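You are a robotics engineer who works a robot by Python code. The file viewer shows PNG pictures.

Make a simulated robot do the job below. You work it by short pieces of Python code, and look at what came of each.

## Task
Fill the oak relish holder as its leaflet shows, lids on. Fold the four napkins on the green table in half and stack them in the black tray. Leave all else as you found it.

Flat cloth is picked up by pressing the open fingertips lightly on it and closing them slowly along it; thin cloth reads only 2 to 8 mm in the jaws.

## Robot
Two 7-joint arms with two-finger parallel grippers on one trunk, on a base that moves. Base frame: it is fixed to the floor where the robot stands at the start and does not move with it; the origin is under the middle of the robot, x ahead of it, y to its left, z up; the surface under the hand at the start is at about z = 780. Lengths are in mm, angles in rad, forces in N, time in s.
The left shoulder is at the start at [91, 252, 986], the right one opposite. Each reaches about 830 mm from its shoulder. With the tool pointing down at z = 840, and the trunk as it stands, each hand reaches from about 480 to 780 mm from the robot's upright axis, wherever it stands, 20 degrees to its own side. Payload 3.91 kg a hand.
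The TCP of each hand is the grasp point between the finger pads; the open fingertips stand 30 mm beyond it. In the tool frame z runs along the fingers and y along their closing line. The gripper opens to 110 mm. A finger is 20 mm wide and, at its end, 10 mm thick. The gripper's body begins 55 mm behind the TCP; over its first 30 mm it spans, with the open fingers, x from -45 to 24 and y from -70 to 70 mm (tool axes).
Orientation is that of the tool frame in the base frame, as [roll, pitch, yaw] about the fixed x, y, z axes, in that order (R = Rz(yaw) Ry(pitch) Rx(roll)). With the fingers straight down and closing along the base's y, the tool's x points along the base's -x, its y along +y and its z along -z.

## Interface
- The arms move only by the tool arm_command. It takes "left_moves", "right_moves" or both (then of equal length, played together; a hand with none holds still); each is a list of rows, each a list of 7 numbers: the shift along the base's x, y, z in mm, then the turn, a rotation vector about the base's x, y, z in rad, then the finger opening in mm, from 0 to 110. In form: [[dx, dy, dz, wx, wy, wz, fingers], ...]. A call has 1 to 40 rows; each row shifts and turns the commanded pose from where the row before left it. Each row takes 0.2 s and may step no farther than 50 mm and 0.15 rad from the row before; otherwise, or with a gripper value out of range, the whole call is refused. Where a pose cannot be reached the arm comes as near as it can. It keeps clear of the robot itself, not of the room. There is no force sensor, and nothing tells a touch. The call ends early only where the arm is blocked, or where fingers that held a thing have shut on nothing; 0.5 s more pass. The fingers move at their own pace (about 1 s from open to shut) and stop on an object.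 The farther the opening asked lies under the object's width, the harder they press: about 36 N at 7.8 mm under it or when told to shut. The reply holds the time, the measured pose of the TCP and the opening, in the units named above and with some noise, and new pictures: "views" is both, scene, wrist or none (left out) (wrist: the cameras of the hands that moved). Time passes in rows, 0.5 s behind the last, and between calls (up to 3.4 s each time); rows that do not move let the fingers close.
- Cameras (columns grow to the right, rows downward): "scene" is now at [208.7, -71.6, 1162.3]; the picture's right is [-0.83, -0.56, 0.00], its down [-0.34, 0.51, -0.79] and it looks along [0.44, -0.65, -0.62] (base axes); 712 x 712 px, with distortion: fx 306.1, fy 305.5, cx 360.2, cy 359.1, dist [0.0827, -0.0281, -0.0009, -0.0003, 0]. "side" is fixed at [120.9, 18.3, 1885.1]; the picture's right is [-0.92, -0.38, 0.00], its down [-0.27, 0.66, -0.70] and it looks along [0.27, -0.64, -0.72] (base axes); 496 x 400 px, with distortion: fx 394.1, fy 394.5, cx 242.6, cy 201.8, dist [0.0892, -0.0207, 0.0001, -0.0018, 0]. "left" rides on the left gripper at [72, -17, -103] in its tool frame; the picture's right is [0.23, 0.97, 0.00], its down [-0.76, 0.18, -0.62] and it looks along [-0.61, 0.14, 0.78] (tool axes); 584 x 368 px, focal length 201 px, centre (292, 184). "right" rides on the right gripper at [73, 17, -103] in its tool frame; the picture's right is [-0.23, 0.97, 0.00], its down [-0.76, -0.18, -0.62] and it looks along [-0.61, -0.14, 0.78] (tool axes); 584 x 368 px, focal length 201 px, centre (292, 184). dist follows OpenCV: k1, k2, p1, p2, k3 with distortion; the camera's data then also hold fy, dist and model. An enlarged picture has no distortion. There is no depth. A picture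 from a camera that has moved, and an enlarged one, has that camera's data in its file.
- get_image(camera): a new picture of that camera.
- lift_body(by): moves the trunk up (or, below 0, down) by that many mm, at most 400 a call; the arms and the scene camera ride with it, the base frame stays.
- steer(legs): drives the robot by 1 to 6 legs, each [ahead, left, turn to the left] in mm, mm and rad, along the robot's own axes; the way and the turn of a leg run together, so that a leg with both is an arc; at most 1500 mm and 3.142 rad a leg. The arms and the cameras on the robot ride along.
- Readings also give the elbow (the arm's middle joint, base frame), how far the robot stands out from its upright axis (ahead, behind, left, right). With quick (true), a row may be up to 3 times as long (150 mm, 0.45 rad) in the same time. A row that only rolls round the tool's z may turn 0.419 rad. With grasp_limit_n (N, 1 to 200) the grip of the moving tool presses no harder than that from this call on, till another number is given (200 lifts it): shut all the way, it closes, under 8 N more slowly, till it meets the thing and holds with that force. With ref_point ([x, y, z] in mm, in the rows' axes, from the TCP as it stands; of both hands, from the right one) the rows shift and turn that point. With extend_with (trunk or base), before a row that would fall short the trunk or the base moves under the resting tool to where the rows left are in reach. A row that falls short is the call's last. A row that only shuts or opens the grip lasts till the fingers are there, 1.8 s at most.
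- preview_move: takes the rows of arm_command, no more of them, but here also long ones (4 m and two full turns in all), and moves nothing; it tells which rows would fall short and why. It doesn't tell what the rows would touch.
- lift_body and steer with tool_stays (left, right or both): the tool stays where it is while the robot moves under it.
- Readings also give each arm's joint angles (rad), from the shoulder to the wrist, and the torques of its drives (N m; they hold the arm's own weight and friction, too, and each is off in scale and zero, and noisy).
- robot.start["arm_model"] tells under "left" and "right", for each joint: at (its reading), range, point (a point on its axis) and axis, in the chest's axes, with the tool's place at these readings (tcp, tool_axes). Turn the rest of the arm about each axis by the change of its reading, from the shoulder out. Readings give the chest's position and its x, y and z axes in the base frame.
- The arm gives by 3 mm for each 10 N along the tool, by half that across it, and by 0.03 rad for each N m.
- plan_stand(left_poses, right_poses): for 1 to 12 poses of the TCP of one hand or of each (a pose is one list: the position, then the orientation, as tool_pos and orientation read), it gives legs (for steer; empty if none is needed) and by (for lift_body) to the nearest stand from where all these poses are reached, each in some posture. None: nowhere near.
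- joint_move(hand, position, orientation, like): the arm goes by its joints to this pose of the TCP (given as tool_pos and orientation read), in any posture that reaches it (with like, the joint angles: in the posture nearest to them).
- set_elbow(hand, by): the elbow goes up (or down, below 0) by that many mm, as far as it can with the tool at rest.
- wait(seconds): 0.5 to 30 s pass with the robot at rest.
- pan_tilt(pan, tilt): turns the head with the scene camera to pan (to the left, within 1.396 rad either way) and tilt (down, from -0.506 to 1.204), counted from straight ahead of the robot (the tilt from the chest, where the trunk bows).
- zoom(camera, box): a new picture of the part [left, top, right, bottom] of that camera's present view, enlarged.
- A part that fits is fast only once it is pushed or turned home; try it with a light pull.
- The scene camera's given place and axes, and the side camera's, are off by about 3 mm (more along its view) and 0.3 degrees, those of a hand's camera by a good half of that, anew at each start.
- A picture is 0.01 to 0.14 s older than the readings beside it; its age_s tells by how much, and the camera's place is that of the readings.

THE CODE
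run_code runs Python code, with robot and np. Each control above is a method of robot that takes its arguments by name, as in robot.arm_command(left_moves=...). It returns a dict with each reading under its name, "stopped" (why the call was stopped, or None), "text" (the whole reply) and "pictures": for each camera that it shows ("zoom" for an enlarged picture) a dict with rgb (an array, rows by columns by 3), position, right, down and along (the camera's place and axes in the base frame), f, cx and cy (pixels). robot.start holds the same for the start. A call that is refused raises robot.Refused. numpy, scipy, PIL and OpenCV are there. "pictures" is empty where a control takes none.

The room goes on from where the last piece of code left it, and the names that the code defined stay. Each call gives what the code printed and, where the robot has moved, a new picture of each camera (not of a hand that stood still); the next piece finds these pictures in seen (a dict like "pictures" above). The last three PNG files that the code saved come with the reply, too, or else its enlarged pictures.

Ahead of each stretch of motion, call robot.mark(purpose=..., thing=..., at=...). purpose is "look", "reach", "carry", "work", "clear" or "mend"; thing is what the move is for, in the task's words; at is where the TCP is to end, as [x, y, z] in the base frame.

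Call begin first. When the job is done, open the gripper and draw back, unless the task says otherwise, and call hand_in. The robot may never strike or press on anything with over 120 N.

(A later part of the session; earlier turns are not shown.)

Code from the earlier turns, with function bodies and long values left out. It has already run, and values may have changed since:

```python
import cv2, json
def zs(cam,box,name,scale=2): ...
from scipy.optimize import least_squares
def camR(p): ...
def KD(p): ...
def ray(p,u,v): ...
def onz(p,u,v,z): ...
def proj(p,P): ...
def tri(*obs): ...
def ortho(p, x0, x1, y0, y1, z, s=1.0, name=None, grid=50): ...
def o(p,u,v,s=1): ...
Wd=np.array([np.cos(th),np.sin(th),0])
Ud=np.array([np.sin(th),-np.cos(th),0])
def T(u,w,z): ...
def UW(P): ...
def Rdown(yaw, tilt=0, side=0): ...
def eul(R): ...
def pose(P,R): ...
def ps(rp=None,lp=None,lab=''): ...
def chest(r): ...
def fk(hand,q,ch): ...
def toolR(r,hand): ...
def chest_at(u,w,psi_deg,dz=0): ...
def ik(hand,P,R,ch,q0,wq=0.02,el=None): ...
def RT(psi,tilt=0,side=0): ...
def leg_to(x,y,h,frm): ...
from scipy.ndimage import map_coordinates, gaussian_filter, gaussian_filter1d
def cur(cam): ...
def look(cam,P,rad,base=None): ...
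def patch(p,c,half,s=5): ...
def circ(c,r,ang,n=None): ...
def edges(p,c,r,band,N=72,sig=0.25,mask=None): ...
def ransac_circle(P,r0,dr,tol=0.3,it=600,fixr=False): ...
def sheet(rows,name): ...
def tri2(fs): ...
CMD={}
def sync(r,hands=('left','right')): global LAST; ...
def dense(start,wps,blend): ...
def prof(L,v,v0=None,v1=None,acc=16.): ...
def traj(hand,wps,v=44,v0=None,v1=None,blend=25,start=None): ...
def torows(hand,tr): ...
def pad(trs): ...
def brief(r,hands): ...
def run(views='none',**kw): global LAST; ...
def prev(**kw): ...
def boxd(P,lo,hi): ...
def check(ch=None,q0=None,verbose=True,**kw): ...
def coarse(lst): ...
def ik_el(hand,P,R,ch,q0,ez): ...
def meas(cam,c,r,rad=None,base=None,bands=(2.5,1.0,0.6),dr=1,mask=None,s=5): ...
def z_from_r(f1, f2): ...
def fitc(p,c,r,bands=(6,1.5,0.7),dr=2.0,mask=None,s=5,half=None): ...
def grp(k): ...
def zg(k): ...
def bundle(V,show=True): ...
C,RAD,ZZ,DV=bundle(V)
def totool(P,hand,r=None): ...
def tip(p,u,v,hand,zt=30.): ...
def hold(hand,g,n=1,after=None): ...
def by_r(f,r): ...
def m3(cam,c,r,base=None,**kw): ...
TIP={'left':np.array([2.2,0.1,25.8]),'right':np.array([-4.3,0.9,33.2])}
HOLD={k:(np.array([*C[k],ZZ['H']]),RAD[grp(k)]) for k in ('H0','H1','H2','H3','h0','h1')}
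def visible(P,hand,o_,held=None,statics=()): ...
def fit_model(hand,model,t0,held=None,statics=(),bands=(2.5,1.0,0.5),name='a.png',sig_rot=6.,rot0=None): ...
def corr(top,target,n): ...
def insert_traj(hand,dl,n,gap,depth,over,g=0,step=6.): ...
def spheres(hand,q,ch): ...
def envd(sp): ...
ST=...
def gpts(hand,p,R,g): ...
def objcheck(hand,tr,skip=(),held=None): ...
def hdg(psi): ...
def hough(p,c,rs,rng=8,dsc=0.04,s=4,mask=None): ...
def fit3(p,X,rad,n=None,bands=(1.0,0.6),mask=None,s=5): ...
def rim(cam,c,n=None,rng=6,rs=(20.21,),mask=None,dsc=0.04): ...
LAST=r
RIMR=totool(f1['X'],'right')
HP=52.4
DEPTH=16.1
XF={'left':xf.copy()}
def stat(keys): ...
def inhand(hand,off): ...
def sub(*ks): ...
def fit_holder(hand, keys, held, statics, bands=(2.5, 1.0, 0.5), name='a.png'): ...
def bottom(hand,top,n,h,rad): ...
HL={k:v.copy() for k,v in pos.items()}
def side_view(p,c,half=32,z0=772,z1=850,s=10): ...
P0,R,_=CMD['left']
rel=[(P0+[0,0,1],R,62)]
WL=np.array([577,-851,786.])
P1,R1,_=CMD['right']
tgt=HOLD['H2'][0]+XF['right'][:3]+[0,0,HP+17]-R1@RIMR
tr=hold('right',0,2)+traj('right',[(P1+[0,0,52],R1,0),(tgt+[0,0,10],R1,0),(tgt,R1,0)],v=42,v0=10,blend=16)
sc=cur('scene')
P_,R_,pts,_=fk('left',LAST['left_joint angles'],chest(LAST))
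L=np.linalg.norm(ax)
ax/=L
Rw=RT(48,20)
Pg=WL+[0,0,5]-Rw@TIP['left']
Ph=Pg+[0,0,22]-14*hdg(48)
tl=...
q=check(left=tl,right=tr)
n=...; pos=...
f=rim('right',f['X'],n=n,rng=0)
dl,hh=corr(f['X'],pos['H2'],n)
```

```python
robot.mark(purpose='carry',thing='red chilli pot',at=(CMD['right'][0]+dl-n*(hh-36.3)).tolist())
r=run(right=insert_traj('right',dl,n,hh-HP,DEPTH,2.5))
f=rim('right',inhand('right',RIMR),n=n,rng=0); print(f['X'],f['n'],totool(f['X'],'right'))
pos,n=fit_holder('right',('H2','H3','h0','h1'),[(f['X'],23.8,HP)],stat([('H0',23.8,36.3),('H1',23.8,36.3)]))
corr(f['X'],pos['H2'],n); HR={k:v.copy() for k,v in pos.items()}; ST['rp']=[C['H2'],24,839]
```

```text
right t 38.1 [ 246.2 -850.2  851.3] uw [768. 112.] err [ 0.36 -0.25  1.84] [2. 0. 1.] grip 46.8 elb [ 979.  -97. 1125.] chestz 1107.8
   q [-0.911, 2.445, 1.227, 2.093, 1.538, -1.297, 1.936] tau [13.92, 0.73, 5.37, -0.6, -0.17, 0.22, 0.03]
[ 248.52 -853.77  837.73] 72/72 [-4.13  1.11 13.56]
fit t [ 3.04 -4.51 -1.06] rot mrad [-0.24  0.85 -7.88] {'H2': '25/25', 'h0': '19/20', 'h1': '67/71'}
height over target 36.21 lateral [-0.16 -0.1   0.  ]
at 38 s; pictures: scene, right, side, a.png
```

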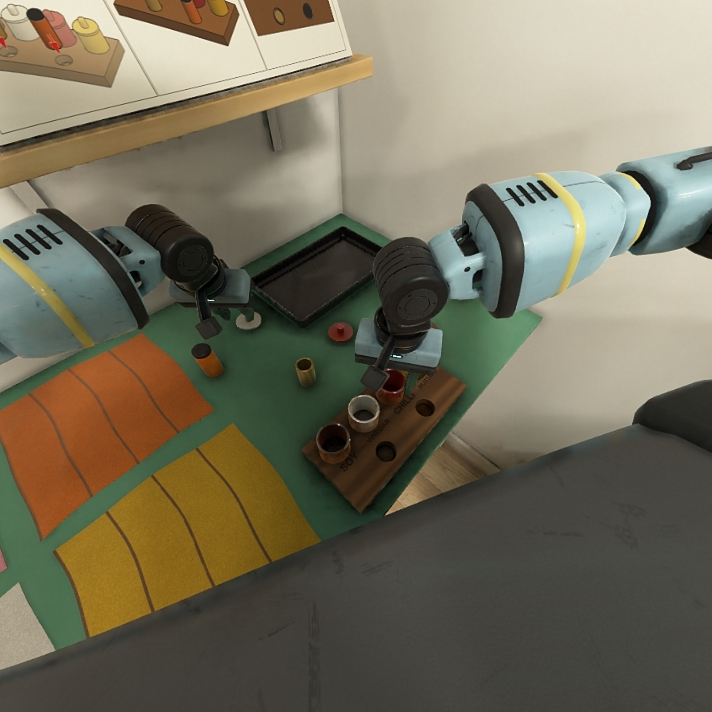

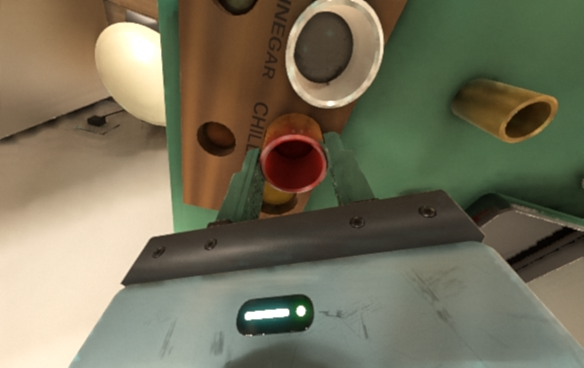

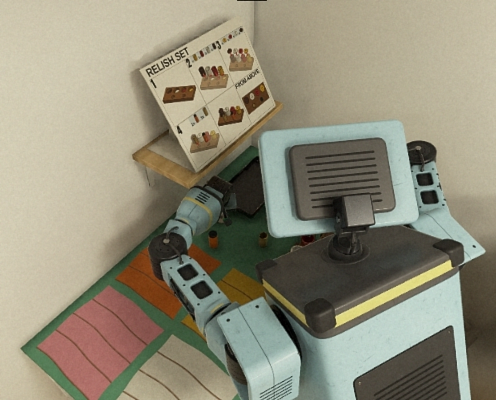

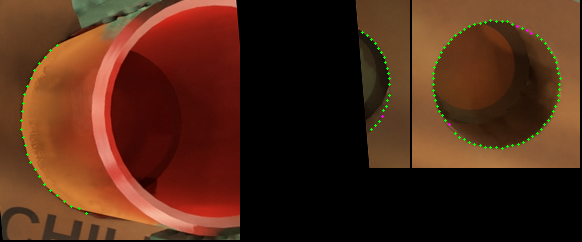

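```python
ch=chest(LAST); qA=np.array(LAST['right_joint angles']); qB=np.array([1.9,.85,-1.4,1.8,1.4,-1.6,1.4])
def jpath(q0,q1,hand='right',ch=None):
    ch=ch or chest(LAST); Ps=np.array([fk(hand,q0+(q1-q0)*t,ch)[0] for t in np.linspace(0,1,21)])
    a,b=Ps[0],Ps[-1]; d=b-a; tt=np.clip((Ps-a)@d/max(d@d,1e-6),0,1); dev=np.linalg.norm(Ps-a-tt[:,None]*d,axis=1).max()
    env={}
    for t in np.linspace(0,1,21):
        for k,v in envd(spheres(hand,q0+(q1-q0)*t,ch)).items(): env[k]=min(env.get(k,1e9),v[0])
    return round(dev),round(Ps[:,2].min()),{k:v for k,v in env.items() if v<100},UW(Ps[10]).round(0),round(np.linalg.norm(np.diff(Ps,axis=0),axis=1).sum())
for s_,e_ in [((769,109,920,60),(1000,130,920,80)),((769,109,920,60),(900,80,930,70)),((830,109,920,70),(927,155,900,60)),((900,0,920,60),(927,100,920,70)),((880,-20,920,60),(960,60,920,75)),((900,-40,920,60),(950,100,920,80)),((880,-50,920,60),(1040,150,920,85)),((850,-40,920,60),(927,130,900,70)),((940,-60,920,60),(927,155,880,70))]:
    q0=ik('right',T(*s_[:3]),RT(s_[3]),ch,qA)[0]
    for ez in (1040,1090):
        q1=ik_el('right',T(*e_[:3]),RT(e_[3]),ch,qB,ez)[0]
        print(s_,e_,ez,q0,q1,jpath(q0,q1))
```

```text
(769, 109, 920, 60) (1000, 130, 920, 80) 1040 [-0.87  2.4   1.41  2.12  1.66 -1.47  1.92] [ 1.77  0.91 -1.06  1.58  1.37 -1.82  1.5 ] (249, 882, {'rwall': -27}, array([1109.,  -88.,  967.]), 738)
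(769, 109, 920, 60) (1000, 130, 920, 80) 1090 [-0.87  2.4   1.41  2.12  1.66 -1.47  1.92] [ 2.04  0.96 -1.46  1.58  1.54 -1.64  1.52] (239, 874, {'rwall': -19}, array([1099.,  -85.,  951.]), 716)
(769, 109, 920, 60) (900, 80, 930, 70) 1040 [-0.87  2.4   1.41  2.12  1.66 -1.47  1.92] [ 1.73  0.99 -1.06  2.01  1.48 -1.84  1.69] (214, 905, {'rwall': 52}, array([1040.,  -78.,  963.]), 610)
(769, 109, 920, 60) (900, 80, 930, 70) 1090 [-0.87  2.4   1.41  2.12  1.66 -1.47  1.92] [ 2.03  1.04 -1.42  2.01  1.58 -1.67  1.69] (209, 903, {'rwall': 54}, array([1036.,  -77.,  956.]), 600)
(830, 109, 920, 70) (927, 155, 900, 60) 1040 [-0.78  2.29  1.29  2.04  1.69 -1.42  1.89] [ 1.81  0.83 -1.2   1.69  1.4  -1.75  1.36] (284, 854, {'rwall': -1}, array([1084.,  -80.,  917.]), 683)
(830, 109, 920, 70) (927, 155, 900, 60) 1090 [-0.78  2.29  1.29  2.04  1.69 -1.42  1.89] [ 2.06  0.86 -1.54  1.69  1.55 -1.57  1.38] (273, 850, {'rwall': 5}, array([1072.,  -70.,  905.]), 661)
(900, 0, 920, 60) (927, 100, 920, 70) 1040 [-0.75  1.86  1.28  2.25  1.63 -1.51  1.51] [ 1.75  0.97 -1.09  1.89  1.44 -1.81  1.58] (129, 880, {'rwall': 60}, array([1005.,  -64.,  898.]), 350)
(900, 0, 920, 60) (927, 100, 920, 70) 1090 [-0.75  1.86  1.28  2.25  1.63 -1.51  1.51] [ 2.04  1.02 -1.46  1.89  1.56 -1.64  1.6 ] (115, 878, {'rwall': 59}, array([989., -50., 892.]), 326)
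(880, -20, 920, 60) (960, 60, 920, 75) 1040 [-0.75  1.83  1.29  2.35  1.63 -1.52  1.58] [ 1.66  1.1  -0.99  1.93  1.45 -1.81  1.57] (115, 895, {'rwall': 61}, array([993., -68., 912.]), 277)
(880, -20, 920, 60) (960, 60, 920, 75) 1090 [-0.75  1.83  1.29  2.35  1.63 -1.52  1.58] [ 2.02  1.16 -1.45  1.93  1.56 -1.64  1.59] (99, 891, {'rwall': 56}, array([978., -56., 904.]), 255)
(900, -40, 920, 60) (950, 100, 920, 80) 1040 [-0.76  1.73  1.31  2.36  1.62 -1.56  1.49] [ 1.74  0.98 -1.07  1.83  1.43 -1.81  1.68] (100, 878, {'rwall': 65}, array([992., -61., 891.]), 306)
(900, -40, 920, 60) (950, 100, 920, 80) 1090 [-0.76  1.73  1.31  2.36  1.62 -1.56  1.49] [ 2.04  1.03 -1.46  1.83  1.56 -1.64  1.7 ] (82, 876, {'rwall': 59}, array([973., -44., 885.]), 283)
(880, -50, 920, 60) (1040, 150, 920, 85) 1040 [-0.76  1.72  1.31  2.43  1.62 -1.56  1.55] [ 1.79  0.83 -1.03  1.36  1.3  -1.83  1.43] (146, 852, {'rwall': 5}, array([1049.,  -62.,  876.]), 439)
(880, -50, 920, 60) (1040, 150, 920, 85) 1090 [-0.76  1.72  1.31  2.43  1.62 -1.56  1.55] [ 2.04  0.89 -1.45  1.36  1.52 -1.64  1.46] (119, 844, {'rwall': 21, 'table': 92}, array([1018.,  -40.,  863.]), 411)
(850, -40, 920, 60) (927, 130, 900, 70) 1040 [-0.75  1.81  1.29  2.47  1.63 -1.53  1.69] [ 1.79  0.9  -1.19  1.78  1.41 -1.75  1.56] (127, 863, {'rwall': 62}, array([976., -53., 884.]), 362)
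(850, -40, 920, 60) (927, 130, 900, 70) 1090 [-0.75  1.81  1.29  2.47  1.63 -1.53  1.69] [ 2.05  0.93 -1.54  1.78  1.55 -1.57  1.58] (107, 861, {'rwall': 62}, array([955., -37., 877.]), 340)
(940, -60, 920, 60) (927, 155, 880, 70) 1040 [-0.78  1.62  1.34  2.29  1.6  -1.59  1.32] [ 1.82  0.83 -1.27  1.68  1.4  -1.69  1.54] (89, 829, {'rwall': 55, 'table': 77}, array([991., -47., 844.]), 373)
(940, -60, 920, 60) (927, 155, 880, 70) 1090 [-0.78  1.62  1.34  2.29  1.6  -1.59  1.32] [ 2.07  0.86 -1.62  1.68  1.55 -1.51  1.56] (78, 829, {'rwall': 61, 'table': 71}, array([965., -23., 839.]), 360)
at 38 s; pictures: none, as the robot has not moved
```

```python
P0,R,_=CMD['right']
robot.mark(purpose='clear',thing='red chilli pot',at=(P0+[0,0,55]).tolist())
tr=[(P0,R,66)]; tr+=traj('right',[(P0+[0,0,58],R,66),(T(895,-15,945),RT(62),66)],start=tr[-1],blend=22,v0=12,v1=14)
q=check(right=tr); objcheck('right',tr)
Pe=T(960,110,940); Re=RT(84,8)
q1=ik_el('right',Pe,Re,ch,qB,1085)[0]; print(q1,jpath(q['right'],q1))
r=run(right=tr)
q1=ik_el('right',Pe,Re,chest(r),qB,1085)[0]; print(jpath(np.array(r['right_joint angles']),q1))
```

```text
clear {('right', 'rwall'): (57, 'upper', 6)} ikerr {'right': np.float64(0.0)}
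   right [-0.8   1.82  1.43  2.3   1.68 -1.61  1.56] elbow [1010. -301. 1121.]
right objects {'rp': (9, 2), 'holder': (13, 0)}
[ 2.    0.99 -1.36  1.84  1.42 -1.75  1.79] (122, 892, {'rwall': 60}, array([1002.,  -55.,  909.]), 344)
right t 40.6 [  95.  -948.1  944.8] uw [896. -15.] err [-0.2  -0.48 -0.2 ] [ 3. -3. -1.] grip 65.7 elb [1009. -303. 1134.] chestz 1109.5
   q [-0.656, 1.822, 1.262, 2.299, 1.695, -1.559, 1.55] tau [9.38, 4.11, 6.42, -1.03, -0.03, 0.0, 0.04]
(116, 893, {'rwall': 60}, array([998., -49., 908.]), 329)
at 41 s; pictures: scene, right, side
```

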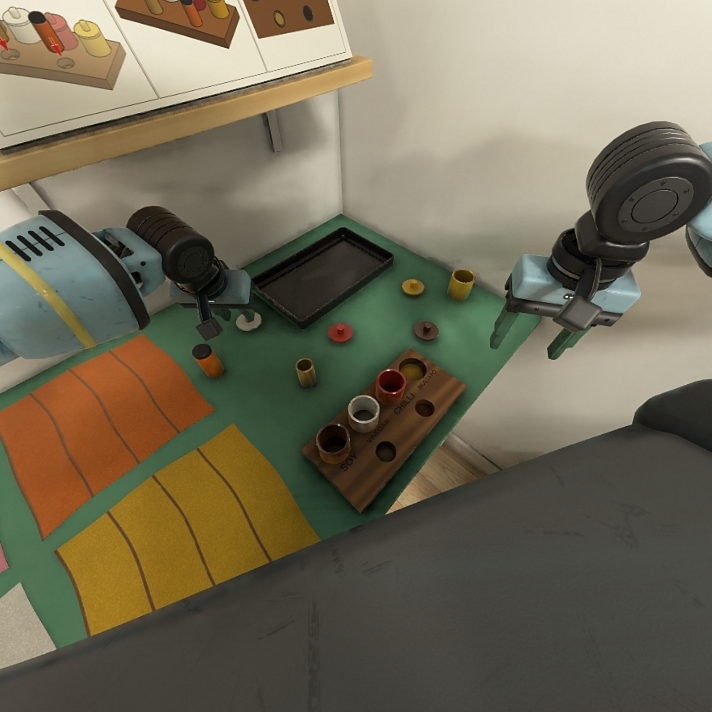

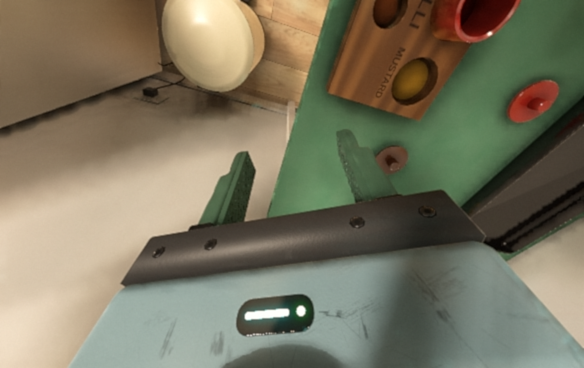

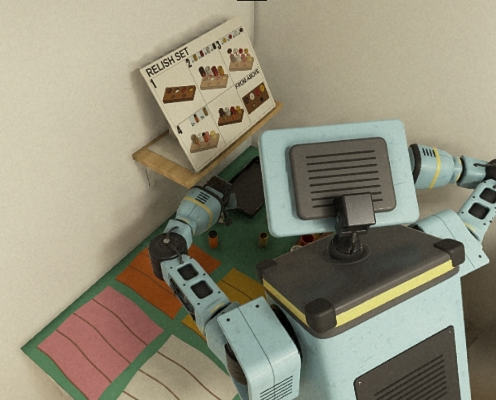

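```python
robot.mark(purpose='reach',thing='yellow mustard pot',at=Pe.tolist())
r=robot.joint_move(hand='right',position=Pe.tolist(),orientation=[float(x) for x in eul(Re)],like=q1.tolist())
CMD['right']=[Pe.copy(),Re.copy(),66]; LAST=r; brief(r,['right']); print(r['stopped'])
f=rim('right',[235,-1170,830],rs=(20.21,23.6),dsc=.02,rng=8); print(f['X'],f['n']); sheet([[f['im']]],'a.png')
```

```text
right t 47.0 [  203.3 -1037.7   940.3] uw [960. 110.] err [-0.34 -0.14  0.3 ] [-2. -0. -2.] grip 65.7 elb [1009. -188. 1080.] chestz 1108.9
   q [1.967, 0.988, -1.318, 1.843, 1.403, -1.763, 1.794] tau [15.3, 0.16, 8.17, 0.13, -0.06, 0.15, -0.06]
None
[  233.77 -1171.33   830.87] 64/72
at 47 s; pictures: scene, right, side, a.png
```

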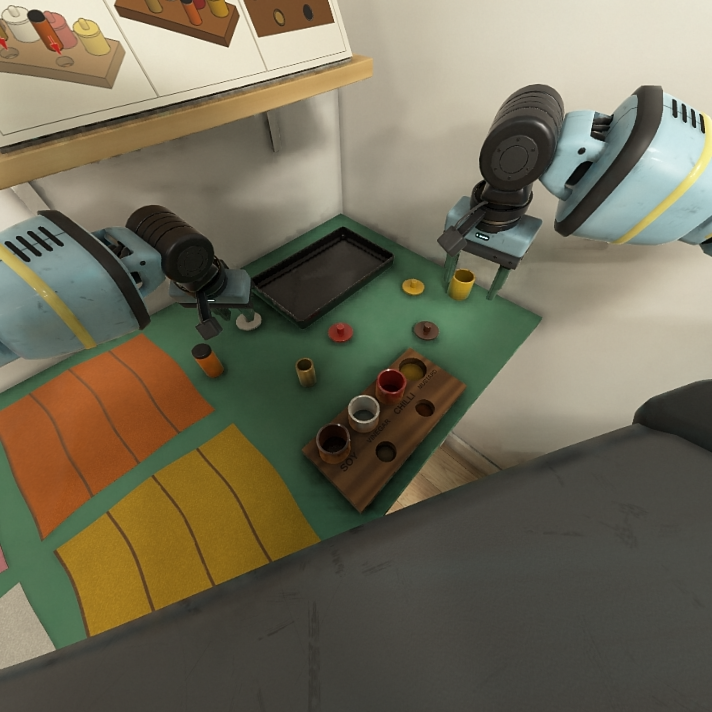

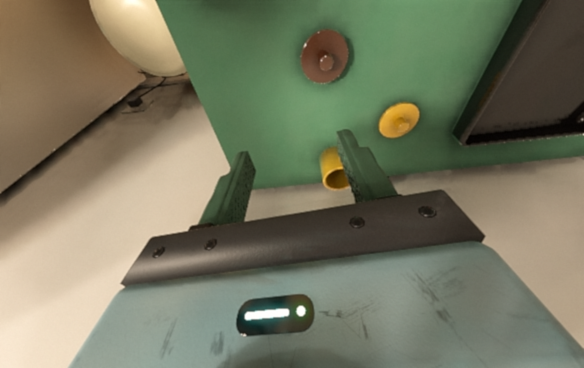

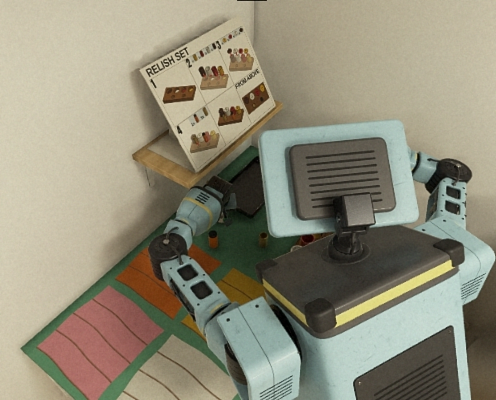

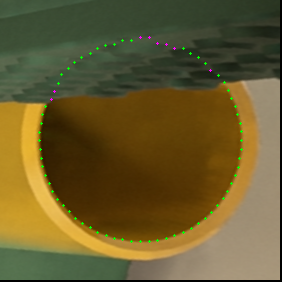

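```python
YP=f['X'].copy()
b=cur('right'); print('wall',UW(onz(b,270,188,777)),UW(onz(b,450,168,777)),UW(YP))
PROF=np.array([(25.05,-4.3),(25.1,-1.2),(24.85,-0.45),(24.2,0.)])
def lidfit(hand,X,n=None,bands=(3,1.2,.6),occl=True,statics=(),p=None):
    n=np.array([0,0,1.]) if n is None else np.array(n); X=np.array(X,float); p=p or look(hand,X,36); o_=np.array(p['position']); img=np.sqrt(p['rgb'].astype(float)+10)
    ang=np.arange(72)*np.pi/36; e1=np.array([1.,0,0])-n[0]*n; e1/=np.linalg.norm(e1); e2=np.cross(n,e1); E=np.cos(ang)[:,None]*e1+np.sin(ang)[:,None]*e2
    for bnd in bands:
        v=X-o_; vh=(v-(v@n)*n)/abs(v@n)
        k=np.argmax(PROF[:,0][None]+(E@vh)[:,None]*PROF[:,1][None],1)
        S=X+E*PROF[k,0][:,None]+n*PROF[k,1][:,None]
        ok=visible(S+E*min(bnd,1.5),hand,o_,None,statics)&visible(S-E*min(bnd,1.5),hand,o_,None,statics) if occl else np.ones(72,bool)
        # the knob may cover the far edge
        for zz in np.arange(2,17,2):
            Q=o_+(S-o_)*(((X+n*zz-o_)@n)/((S-o_)@n))[:,None]; ok&=np.linalg.norm(Q-X-n*zz,axis=1)>8.5
        rr=np.arange(-bnd,bnd+1e-6,.05); prof=0
        for dt in(-.5,-.25,0,.25,.5):
            Pp=S[:,None]+E[:,None]*rr[None,:,None]+np.cross(n,E)[:,None]*dt; uv=proj(p,Pp.reshape(-1,3))
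            prof=prof+np.stack([map_coordinates(img[...,c],[uv[:,1],uv[:,0]],order=1,mode='nearest') for c in range(3)],-1).reshape(72,len(rr),3)/5
        g=np.linalg.norm(gaussian_filter1d(prof,5,axis=1,order=1,mode='nearest'),axis=2); i=g.argmax(1)
        Pe_=S+E*rr[i][:,None]; uv=proj(p,Pe_); H,W=img.shape[:2]; ok&=(i>1)&(i<len(rr)-2)&(uv[:,0]>2)&(uv[:,0]<W-3)&(uv[:,1]>2)&(uv[:,1]<H-3); D=Pe_[ok]-o_
        def res(X):
            return np.min([np.linalg.norm(o_+D*(((X+n*z-o_)@n)/(D@n))[:,None]-X-n*z,axis=1)-r_ for r_,z in PROF],0)
        for fs in (bnd/3,.15): X=least_squares(res,X,loss='cauchy',f_scale=fs).x
    e=res(X); half=33; s=5; im=patch(p,X,half,s).copy()
    for q,ee in zip(o_+D*((X[2]-o_[2])/D[:,2])[:,None],e): cv2.circle(im,(int(round((X[1]+half-q[1])*s)),int(round((X[0]+half-q[0])*s))),1,(0,255,0) if abs(ee)<.3 else (255,0,255),-1)
    for q in circ(X,np.full(24,7.),np.arange(24)*np.pi/12): cv2.circle(im,(int(round((X[1]+half-q[1])*s)),int(round((X[0]+half-q[0])*s))),0,(0,255,255),-1)
    return dict(X=X,n=f'{int((abs(e)<.3).sum())}/{len(e)}',im=im,p=p)
lb=lidfit('right',[251,-1024,788],bands=(6,3,1.2,.6)); ly=lidfit('right',[328,-1130,788],bands=(6,3,1.2,.6)); lw=lidfit('left',[577,-851,785],bands=(5,3,1.2,.6))
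for l in (lb,ly,lw): print(l['X'],l['n'])
sheet([[lb['im'],ly['im'],lw['im']]],'a.png')
Ry=RT(90,13); Pg=YP-[0,0,20]-Ry@TIP['right']
tr=traj('right',[(Pg+[0,0,48]-12*Ud,Ry,66),(Pg,Ry,66)],v=40,blend=16); tr+=hold('right',0,1,tr)
check(right=tr); objcheck('right',tr[:-1]); print(UW(Pg),max(UW(x)[0] for x in gpts('right',Pg,Ry,66)))
```

```text
wall [1144.13   51.58  777.  ] [1143.18  373.34  777.  ] [1084.37  167.71  830.87]
[  249.81 -1028.33   788.22] 61/70
[  328.02 -1134.81   790.03] 72/72
[ 572.93 -854.46  786.61] 48/48
clear {('right', 'rwall'): (36, 'body', 6)} ikerr {'right': np.float64(0.0)}
   right [ 1.86  0.82 -1.41  1.3   1.2  -1.52  1.56] elbow [ 993. -139. 1048.]
right objects {'yp': (9, 6)}
[1072.72  166.81  842.25] 1110.224260657685
at 47 s; pictures: a.png
```

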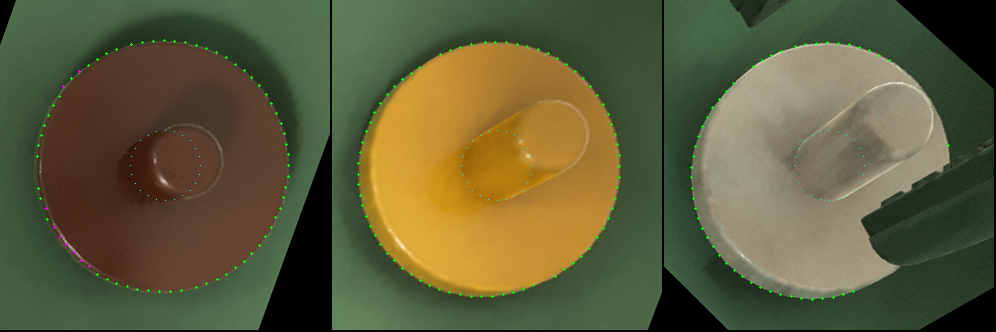

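```python
Rw=CMD['left'][1]; Pl=lw['X']+[0,0,4.8]+2*hdg(48)-Rw@TIP['left']
tl=traj('left',[(Pl+[0,0,12]-2*hdg(48),Rw,34),(Pl,Rw,34)],v=12,v1=5,blend=5)
d=pad(dict(left=tl,right=tr[:-1])); tl=d['left']+hold('left',0,1,tl); tr=d['right']+hold('right',0,1,tr)
check(left=tl,right=tr,verbose=False)
robot.mark(purpose='reach',thing='yellow mustard pot (right hand), white lid (left hand)',at=Pg.tolist())
r=run(left=tl,right=tr,grasp_limit_n=25)
f=rim('right',YP,rs=(20.21,23.6),dsc=0.02); RIMR=totool(f['X'],'right'); print(f['X'],f['n'],RIMR)
l=lidfit('left',lw['X']); LIDL=totool(l['X'],'left'); print(l['X'],l['n'],LIDL)
sheet([[f['im'],l['im']]],'a.png'); zl=zs('left',[230,100,360,182],'b.png',1.5)
```

```text
clear {('left', 'shelf'): (25, 'fore', 0), ('left', 'leaf'): (52, 'fore', 0), ('right', 'rwall'): (36, 'body', 6)} ikerr {'left': np.float64(0.0), 'right': np.float64(0.0)}
left t 50.0 [ 571.1 -850.2  816.5] uw [699. 430.] err [0.62 0.18 0.1 ] [-1. -2.  1.] grip 12.7 elb [ 358.  299. 1042.] chestz 1109.3
   q [1.92, 0.204, -1.609, 1.08, 1.257, -1.133, 0.6] tau [30.2, 1.82, 6.66, 1.4, 0.04, 0.21, 0.01]
right t 50.0 [  235.1 -1159.9   842.1] uw [1073.  167.] err [-0.25 -0.16 -0.15] [ 4. -1. -3.] grip 46.8 elb [ 993. -139. 1046.] chestz 1109.3
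   q [1.855, 0.822, -1.4, 1.3, 1.194, -1.52, 1.559] tau [18.78, 1.42, 7.35, 1.15, -0.22, 0.03, -0.02]
[  234.12 -1171.75   830.66] 72/72 [-8.96  1.57 13.76]
[ 573.46 -853.93  787.02] 40/40 [ 6.    0.14 29.2 ]
at 50 s; pictures: scene, right, left, side, a.png, b.png
```

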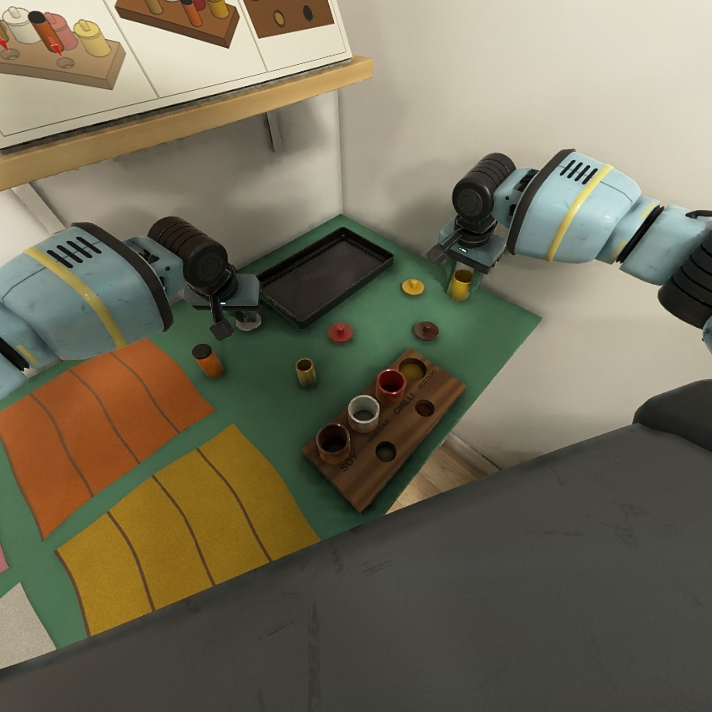

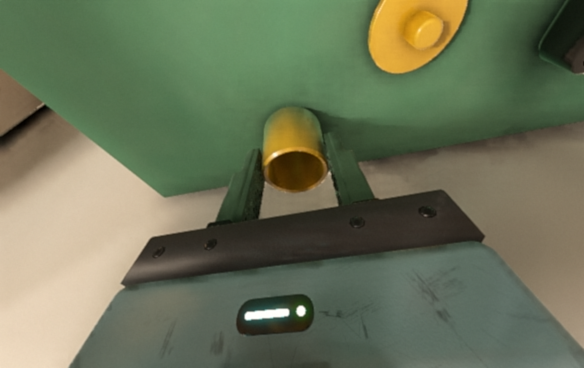

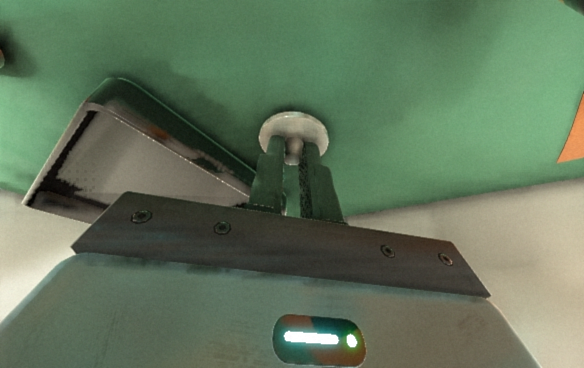

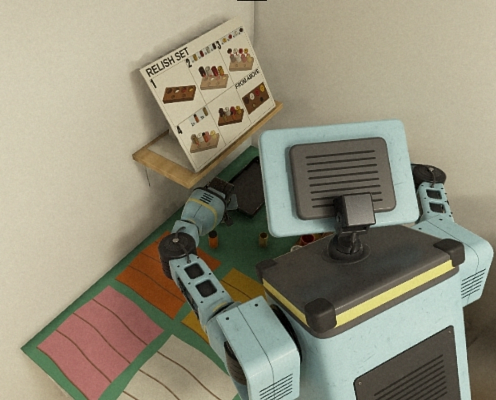

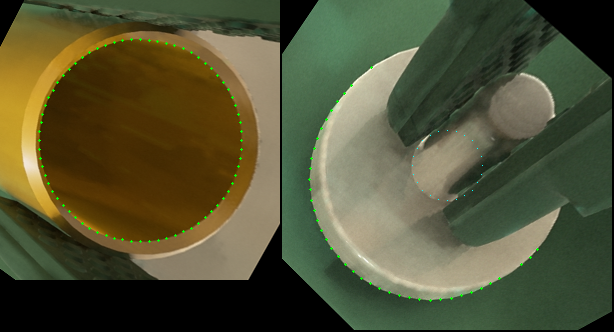

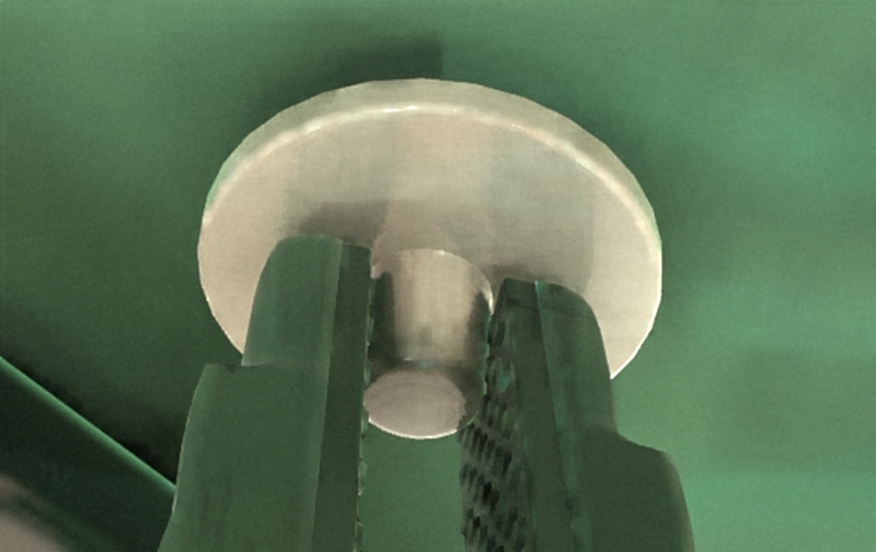

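```python
P1,R1,_=CMD['right']; Rp=RT(62,13)
tgt=HR['H3']+[-1.5,0,HP+17]-Rp@RIMR
tr=traj('right',[(P1+[0,0,50]-10*Ud,R1,0),(tgt+[0,0,12],Rp,0),(tgt,Rp,0)],v=42,v0=10,blend=16)
check(right=tr); objcheck('right',tr,skip=('yp',),held=(RIMR,24,HP,47))
robot.mark(purpose='carry',thing='yellow mustard pot',at=(tgt-[0,0,33]).tolist())
r=run(right=tr)
f=rim('right',inhand('right',RIMR),rng=0)
PS=[('H0',23.8,36.3),('H1',23.8,36.3),('H2',23.8,36.3)]
pos,n=fit_holder('right',('H3','h0','h1'),[(f['X'],23.8,HP)],stat(PS),bands=(4,1.5,.6))
f=rim('right',f['X'],n=n,rng=0); print(f['X'],f['n'],totool(f['X'],'right'))
dl,hh=corr(f['X'],pos['H3'],n)
g=rim('right',pos['H2']+36.3*n,n=n,rng=3,rs=(20.21,23.6),dsc=.02); corr(g['X'],pos['H2'],n)
```

```text
clear {('right', 'rwall'): (38, 'body', 0)} ikerr {'right': np.float64(0.0)}
   right [ 1.87  0.84 -1.42  2.18  1.22 -1.72  1.89] elbow [ 995. -144. 1049.]
right objects {'rp': (23, 9), 'bl': (24, 4), 'holder': (16, 9)}
right t 52.3 [ 227.8 -905.9  882.4] uw [826. 106.] err [0.05 0.69 0.07] [-3. -1.  2.] grip 46.8 elb [ 995. -143. 1048.] chestz 1109.3
   q [1.862, 0.836, -1.414, 2.18, 1.218, -1.723, 1.888] tau [14.45, 0.9, 7.81, 0.91, -0.26, 0.07, -0.02]
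fit t [ 3.22 -4.74  0.15] rot mrad [-1.78 -0.23 -7.51] {'H3': '28/34', 'h1': '65/71'}
[ 232.34 -917.07  871.35] 72/72 [-9.15  1.3  13.49]
height over target 68.47 lateral [-1.82  0.65 -0.  ]
height over target 35.26 lateral [-0.07 -0.24  0.  ]
at 52 s; pictures: scene, right, side, a.png
```

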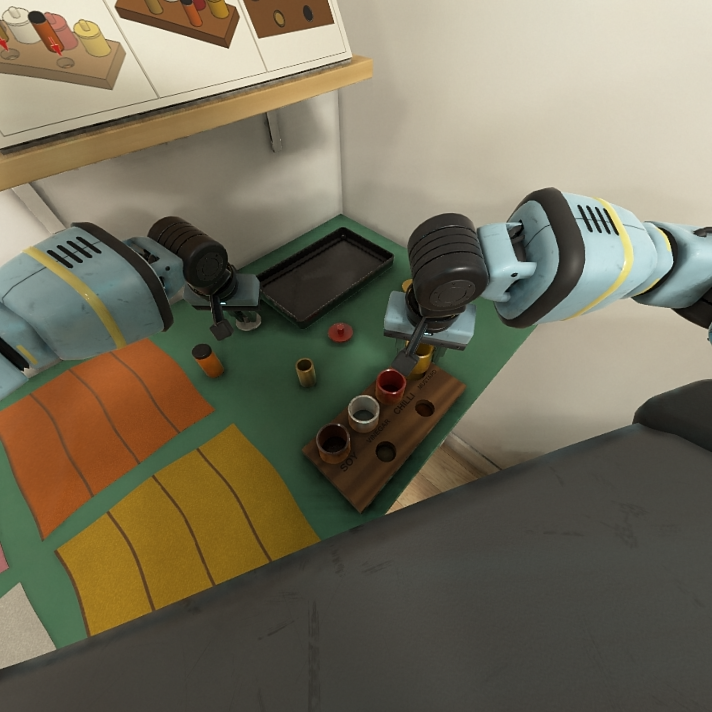

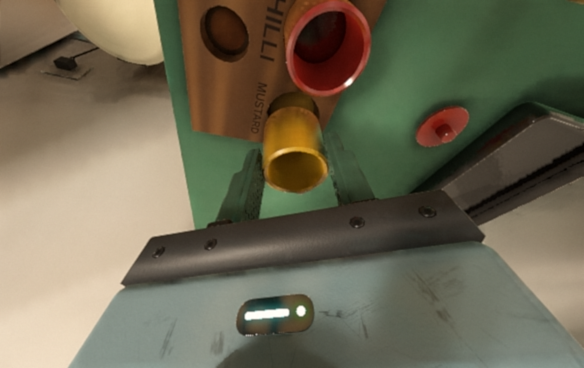

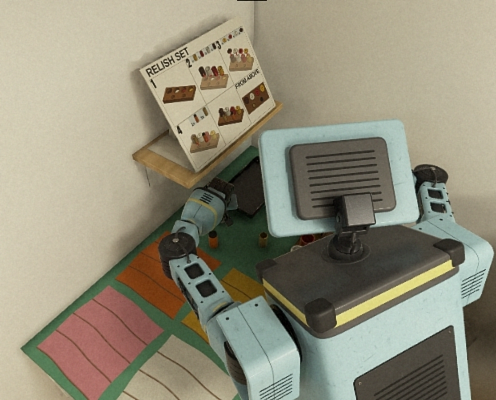

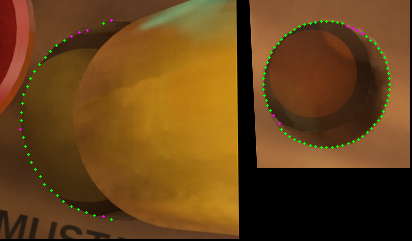

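```python
dl=dl+0.35*hdg(62); hh+=0.8
robot.mark(purpose='carry',thing='yellow mustard pot',at=(CMD['right'][0]+dl-n*(hh-36.3)).tolist())
r=run(right=insert_traj('right',dl,n,hh-HP,DEPTH,2.5))
f=rim('right',inhand('right',RIMR),n=n,rng=0); print(f['X'],f['n'],totool(f['X'],'right'))
pos,n=fit_holder('right',('H3','h0','h1'),[(f['X'],23.8,HP)],stat(PS))
corr(f['X'],pos['H3'],n); HR={k:v.copy() for k,v in pos.items()}; ST['yp']=[C['H3'],24,839]
lr=lidfit('right',[400,-933,788],bands=(6,3,1.2,.6)); print(lr['X'],lr['n']); sheet([[lr['im']]],'b.png')
```

```text
right t 53.9 [ 229.6 -907.5  849.7] uw [827. 108.] err [-0.08  0.15  2.83] [-5.  0. -1.] grip 46.8 elb [ 992. -145. 1032.] chestz 1109.4
   q [1.798, 0.831, -1.447, 2.152, 1.134, -1.674, 1.88] tau [11.35, 0.01, 5.63, 0.76, -0.12, 0.33, 0.01]
[ 234.22 -918.73  838.53] 72/72 [-9.18  1.42 13.64]
fit t [ 3.29 -4.82 -0.27] rot mrad [ -1.19   0.19 -10.86] {'H3': '19/21', 'h1': '68/70'}
height over target 36.12 lateral [ 0.22 -0.77  0.  ]
[ 400.78 -936.78  789.76] 36/41
at 54 s; pictures: scene, right, side, a.png, b.png
```

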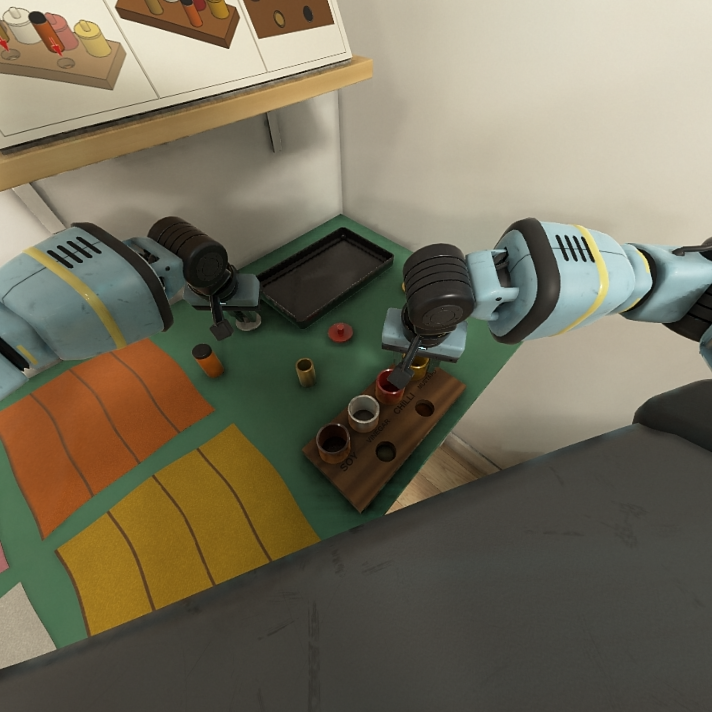

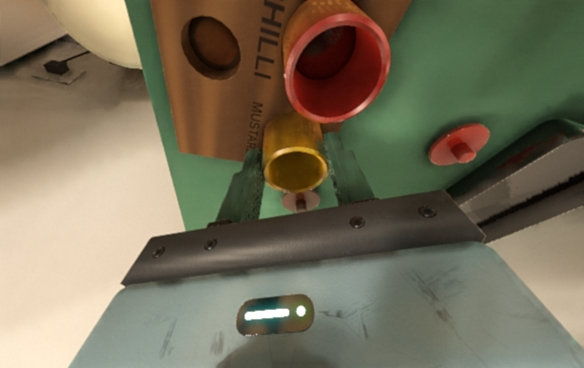

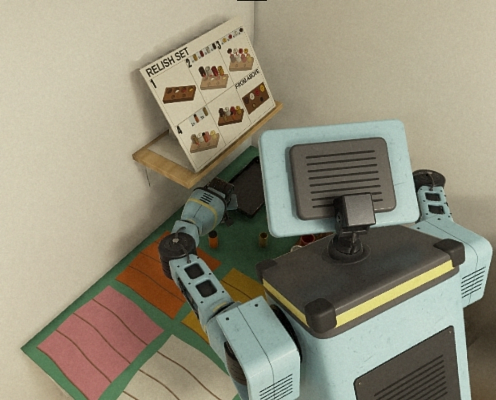

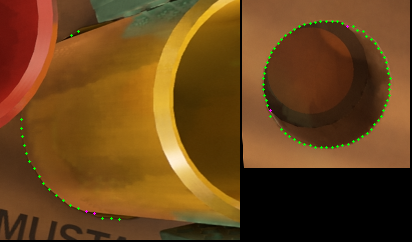

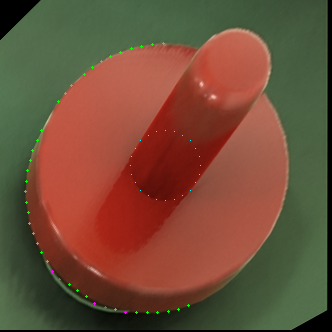

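```python
P1,R1,_=CMD['right']
robot.mark(purpose='clear',thing='yellow mustard pot',at=P1.tolist())
r=run(right=[(P1+[0,0,1],R1,64)])
Rv=RT(68); Pg=ly['X']+[0,0,1.5]-Rv@TIP['right']; Ph=Pg+[0,0,36]
tr=traj('right',[(P1+[0,0,48],R1,64),(Ph+[0,0,22],Rv,34),(Ph,Rv,34)],v0=12,blend=20)
P0,R,_=CMD['left']; Rp=RT(56,20)
rimW=HL['H1']+[0,0,36.3]
tgt=rimW+[0,0,10.7+14]+20*Wd-Rp@LIDL
tl=traj('left',[(P0+[0,0,18]-6*Wd,R,0),(T(698,345,862),R,0),(T(697,270,895),Rp,0),(tgt+[0,0,4]+25*Wd,Rp,0),(tgt,Rp,0)],v=40,v0=8,blend=16)
check(left=tl,right=tr); objcheck('left',tl,skip=('wl',),held=(LIDL,25,11,13)); objcheck('right',tr); print(UW(tgt))
```

```text
right t 54.5 [ 230.3 -907.7  847.6] uw [827. 109.] err [ 0.62 -0.05 -0.27] [2. 4. 1.] grip 63.9 elb [ 992. -145. 1031.] chestz 1109.2
   q [1.796, 0.829, -1.447, 2.145, 1.14, -1.67, 1.874] tau [14.24, 1.69, 7.14, 1.92, -0.26, 0.02, 0.03]
clear {('left', 'shelf'): (25, 'fore', 1), ('left', 'leaf'): (51, 'fore', 1), ('right', 'rwall'): (51, 'body', 8)} ikerr {'left': np.float64(0.0), 'right': np.float64(0.0)}
   left [ 2.03  0.08 -1.61  1.94  1.16 -1.48  1.4 ] elbow [ 399.  284. 1079.]
   right [ 1.92  0.52 -1.35  0.87  1.37 -1.58  1.03] elbow [ 947.  -49. 1054.]
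left objects {'bp': (17, 10), 'wp': (11, 10), 'tube': (16, 5)}
right objects {'yp': (7, 0), 'yl': (23, 9), 'holder': (15, 0)}
[691.37 125.14 890.97]
at 55 s; pictures: scene, right, side
```

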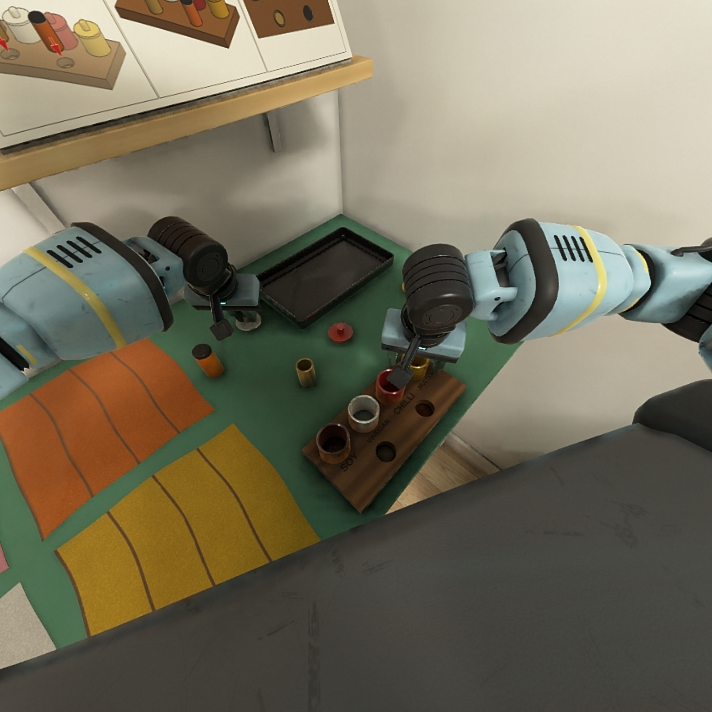

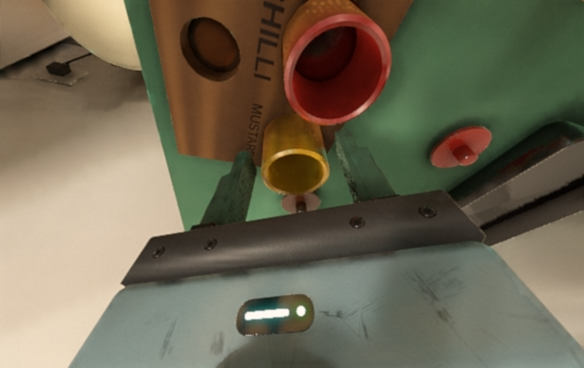

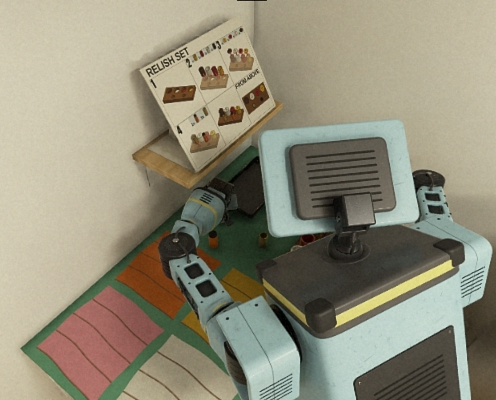

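```python
robot.mark(purpose='carry',thing='white lid',at=(rimW+[0,0,4.5]-Rp@LIDL).tolist())
r=run(left=tl,right=tr)
PS=[(k,23.8,36.3) for k in('H0','H1','H2','H3')]
def lid_over(hand,off,key,rim0,others=()):
    Xl=inhand(hand,off); o_=np.array(cur(hand)['position'])
    held=[(Xl,25.1,4.6),(Xl-[0,0,4.6],19.9,6.2)]+list(others)
    m=lambda c:(lambda ang: visible(circ(c,np.full(len(ang),20.21),ang),hand,o_,held))
    p=look(hand,rim0,32); X=hough(p,np.array(rim0,float),(20.21,23.6),5,dsc=.015,mask=m(rim0))
    g=fit3(p,X,20.21,NV[hand],mask=m(X)); l=lidfit(hand,Xl,NV[hand],bands=(1.5,.6))
    print('rim',g['X'],g['n'],'lid',l['X'],l['n'],totool(l['X'],hand),'was',off)
    sheet([[g['im'],l['im']]],'b.png'); return g['X'],l['X']
pos,n=fit_holder('left',('h0','h1'),[(inhand('left',LIDL),25,11)],stat(PS),bands=(3,1.2,.5))
NV={'left':n,'right':np.array([0,0,1.])}; print(pos['H1']+36.3*n)
Xr,Xl=lid_over('left',LIDL,'H1',pos['H1']+36.3*n)
dl,hh=corr(Xl,Xr,n)
```

```text
left t 57.1 [ 274.5 -777.6  891.2] uw [691. 124.] err [-0.71  0.6   0.23] [-2. -5. -0.] grip 12.7 elb [ 400.  284. 1085.] chestz 1109.6
   q [2.051, 0.075, -1.63, 1.941, 1.162, -1.468, 1.408] tau [22.05, 1.83, 8.19, 1.01, -0.01, 0.11, -0.11]
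right t 57.1 [  326.2 -1130.3   860.6] uw [1025.  249.] err [-0.21  0.43 -0.13] [-3. -2.  4.] grip 35.3 elb [ 948.  -50. 1056.] chestz 1109.6
   q [1.927, 0.527, -1.372, 0.88, 1.386, -1.567, 1.03] tau [21.31, 0.59, 6.0, 1.61, -0.04, 0.08, 0.05]
fit t [-2.05  6.48 -1.98] rot mrad [ 3.91  4.44 -3.76] {'h0': '21/25', 'h1': '69/72'}
[ 257.93 -778.79  836.69]
rim [ 257.21 -776.94  837.63] 46/49 lid [ 276.43 -781.39  861.85] 40/40 [ 6.17  0.28 29.01] was [ 6.    0.14 29.2 ]
height over target 24.32 lateral [19.11 -4.36 -0.1 ]
at 57 s; pictures: scene, right, left, side, a.png, b.png
```

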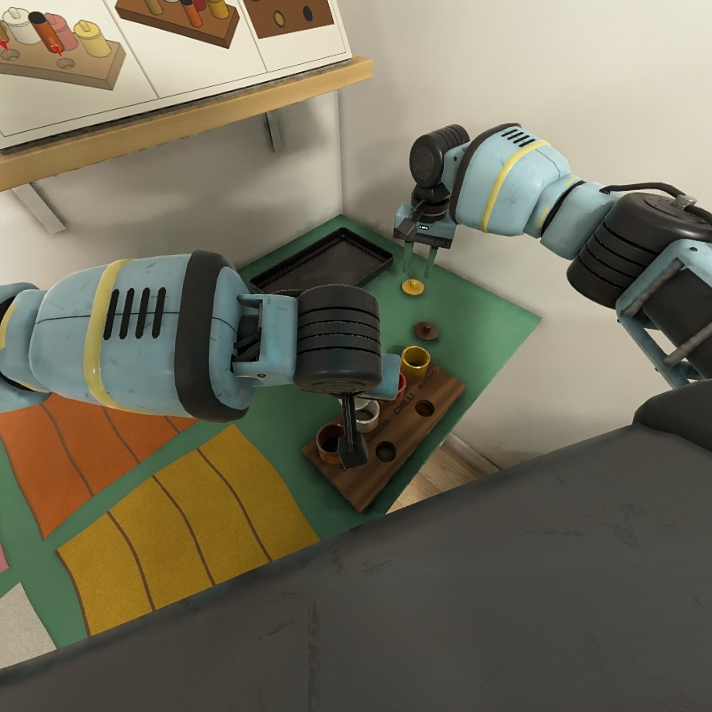

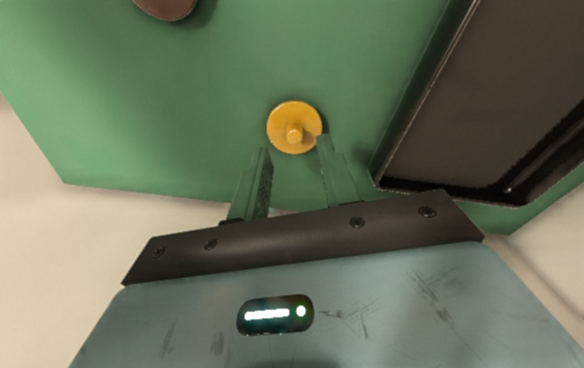

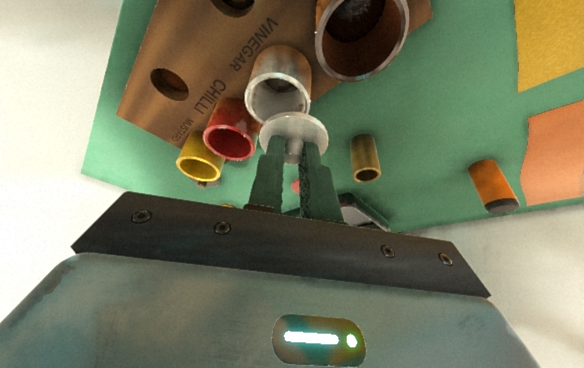

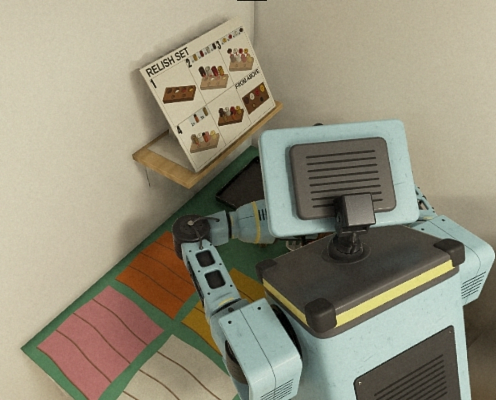

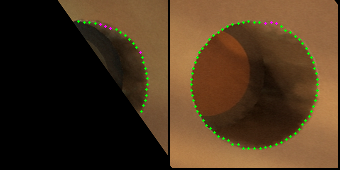

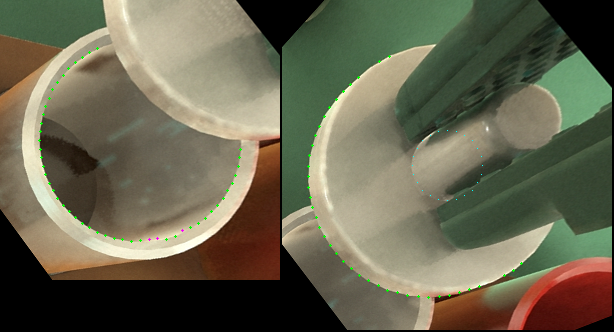

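```python
def overlay(p,X,circles,half=30,s=14):
    im=patch(p,X,half,s).copy(); o_=np.array(p['position'])
    for (rad,dz,col) in circles:
        for q in circ(X+[0,0,dz],np.full(60,rad),np.arange(60)*np.pi/30):
            q=o_+(q-o_)*(X[2]-o_[2])/(q[2]-o_[2]); cv2.circle(im,(int(round((X[1]+half-q[1])*s)),int(round((X[0]+half-q[0])*s))),1,col,-1)
    return im
RC=[(20.21,0,(0,255,0)),(22.6,0,(0,255,255)),(23.75,-1.15,(255,0,255))]
p=look('left',Xr,32)
g2=rim('left',pos['H2']+36.3*n,n=n,rng=3,rs=(20.21,23.6),dsc=.015); print(g2['X'],g2['n'],pos['H2']+36.3*n)
sheet([[overlay(p,Xr,RC,28,12),overlay(g2['p'],g2['X'],RC,28,12)]],'a.png')
```

```text
[ 243.48 -842.27  837.14] 72/72 [ 243.6 -842.8  836.5]
at 57 s; pictures: a.png
```

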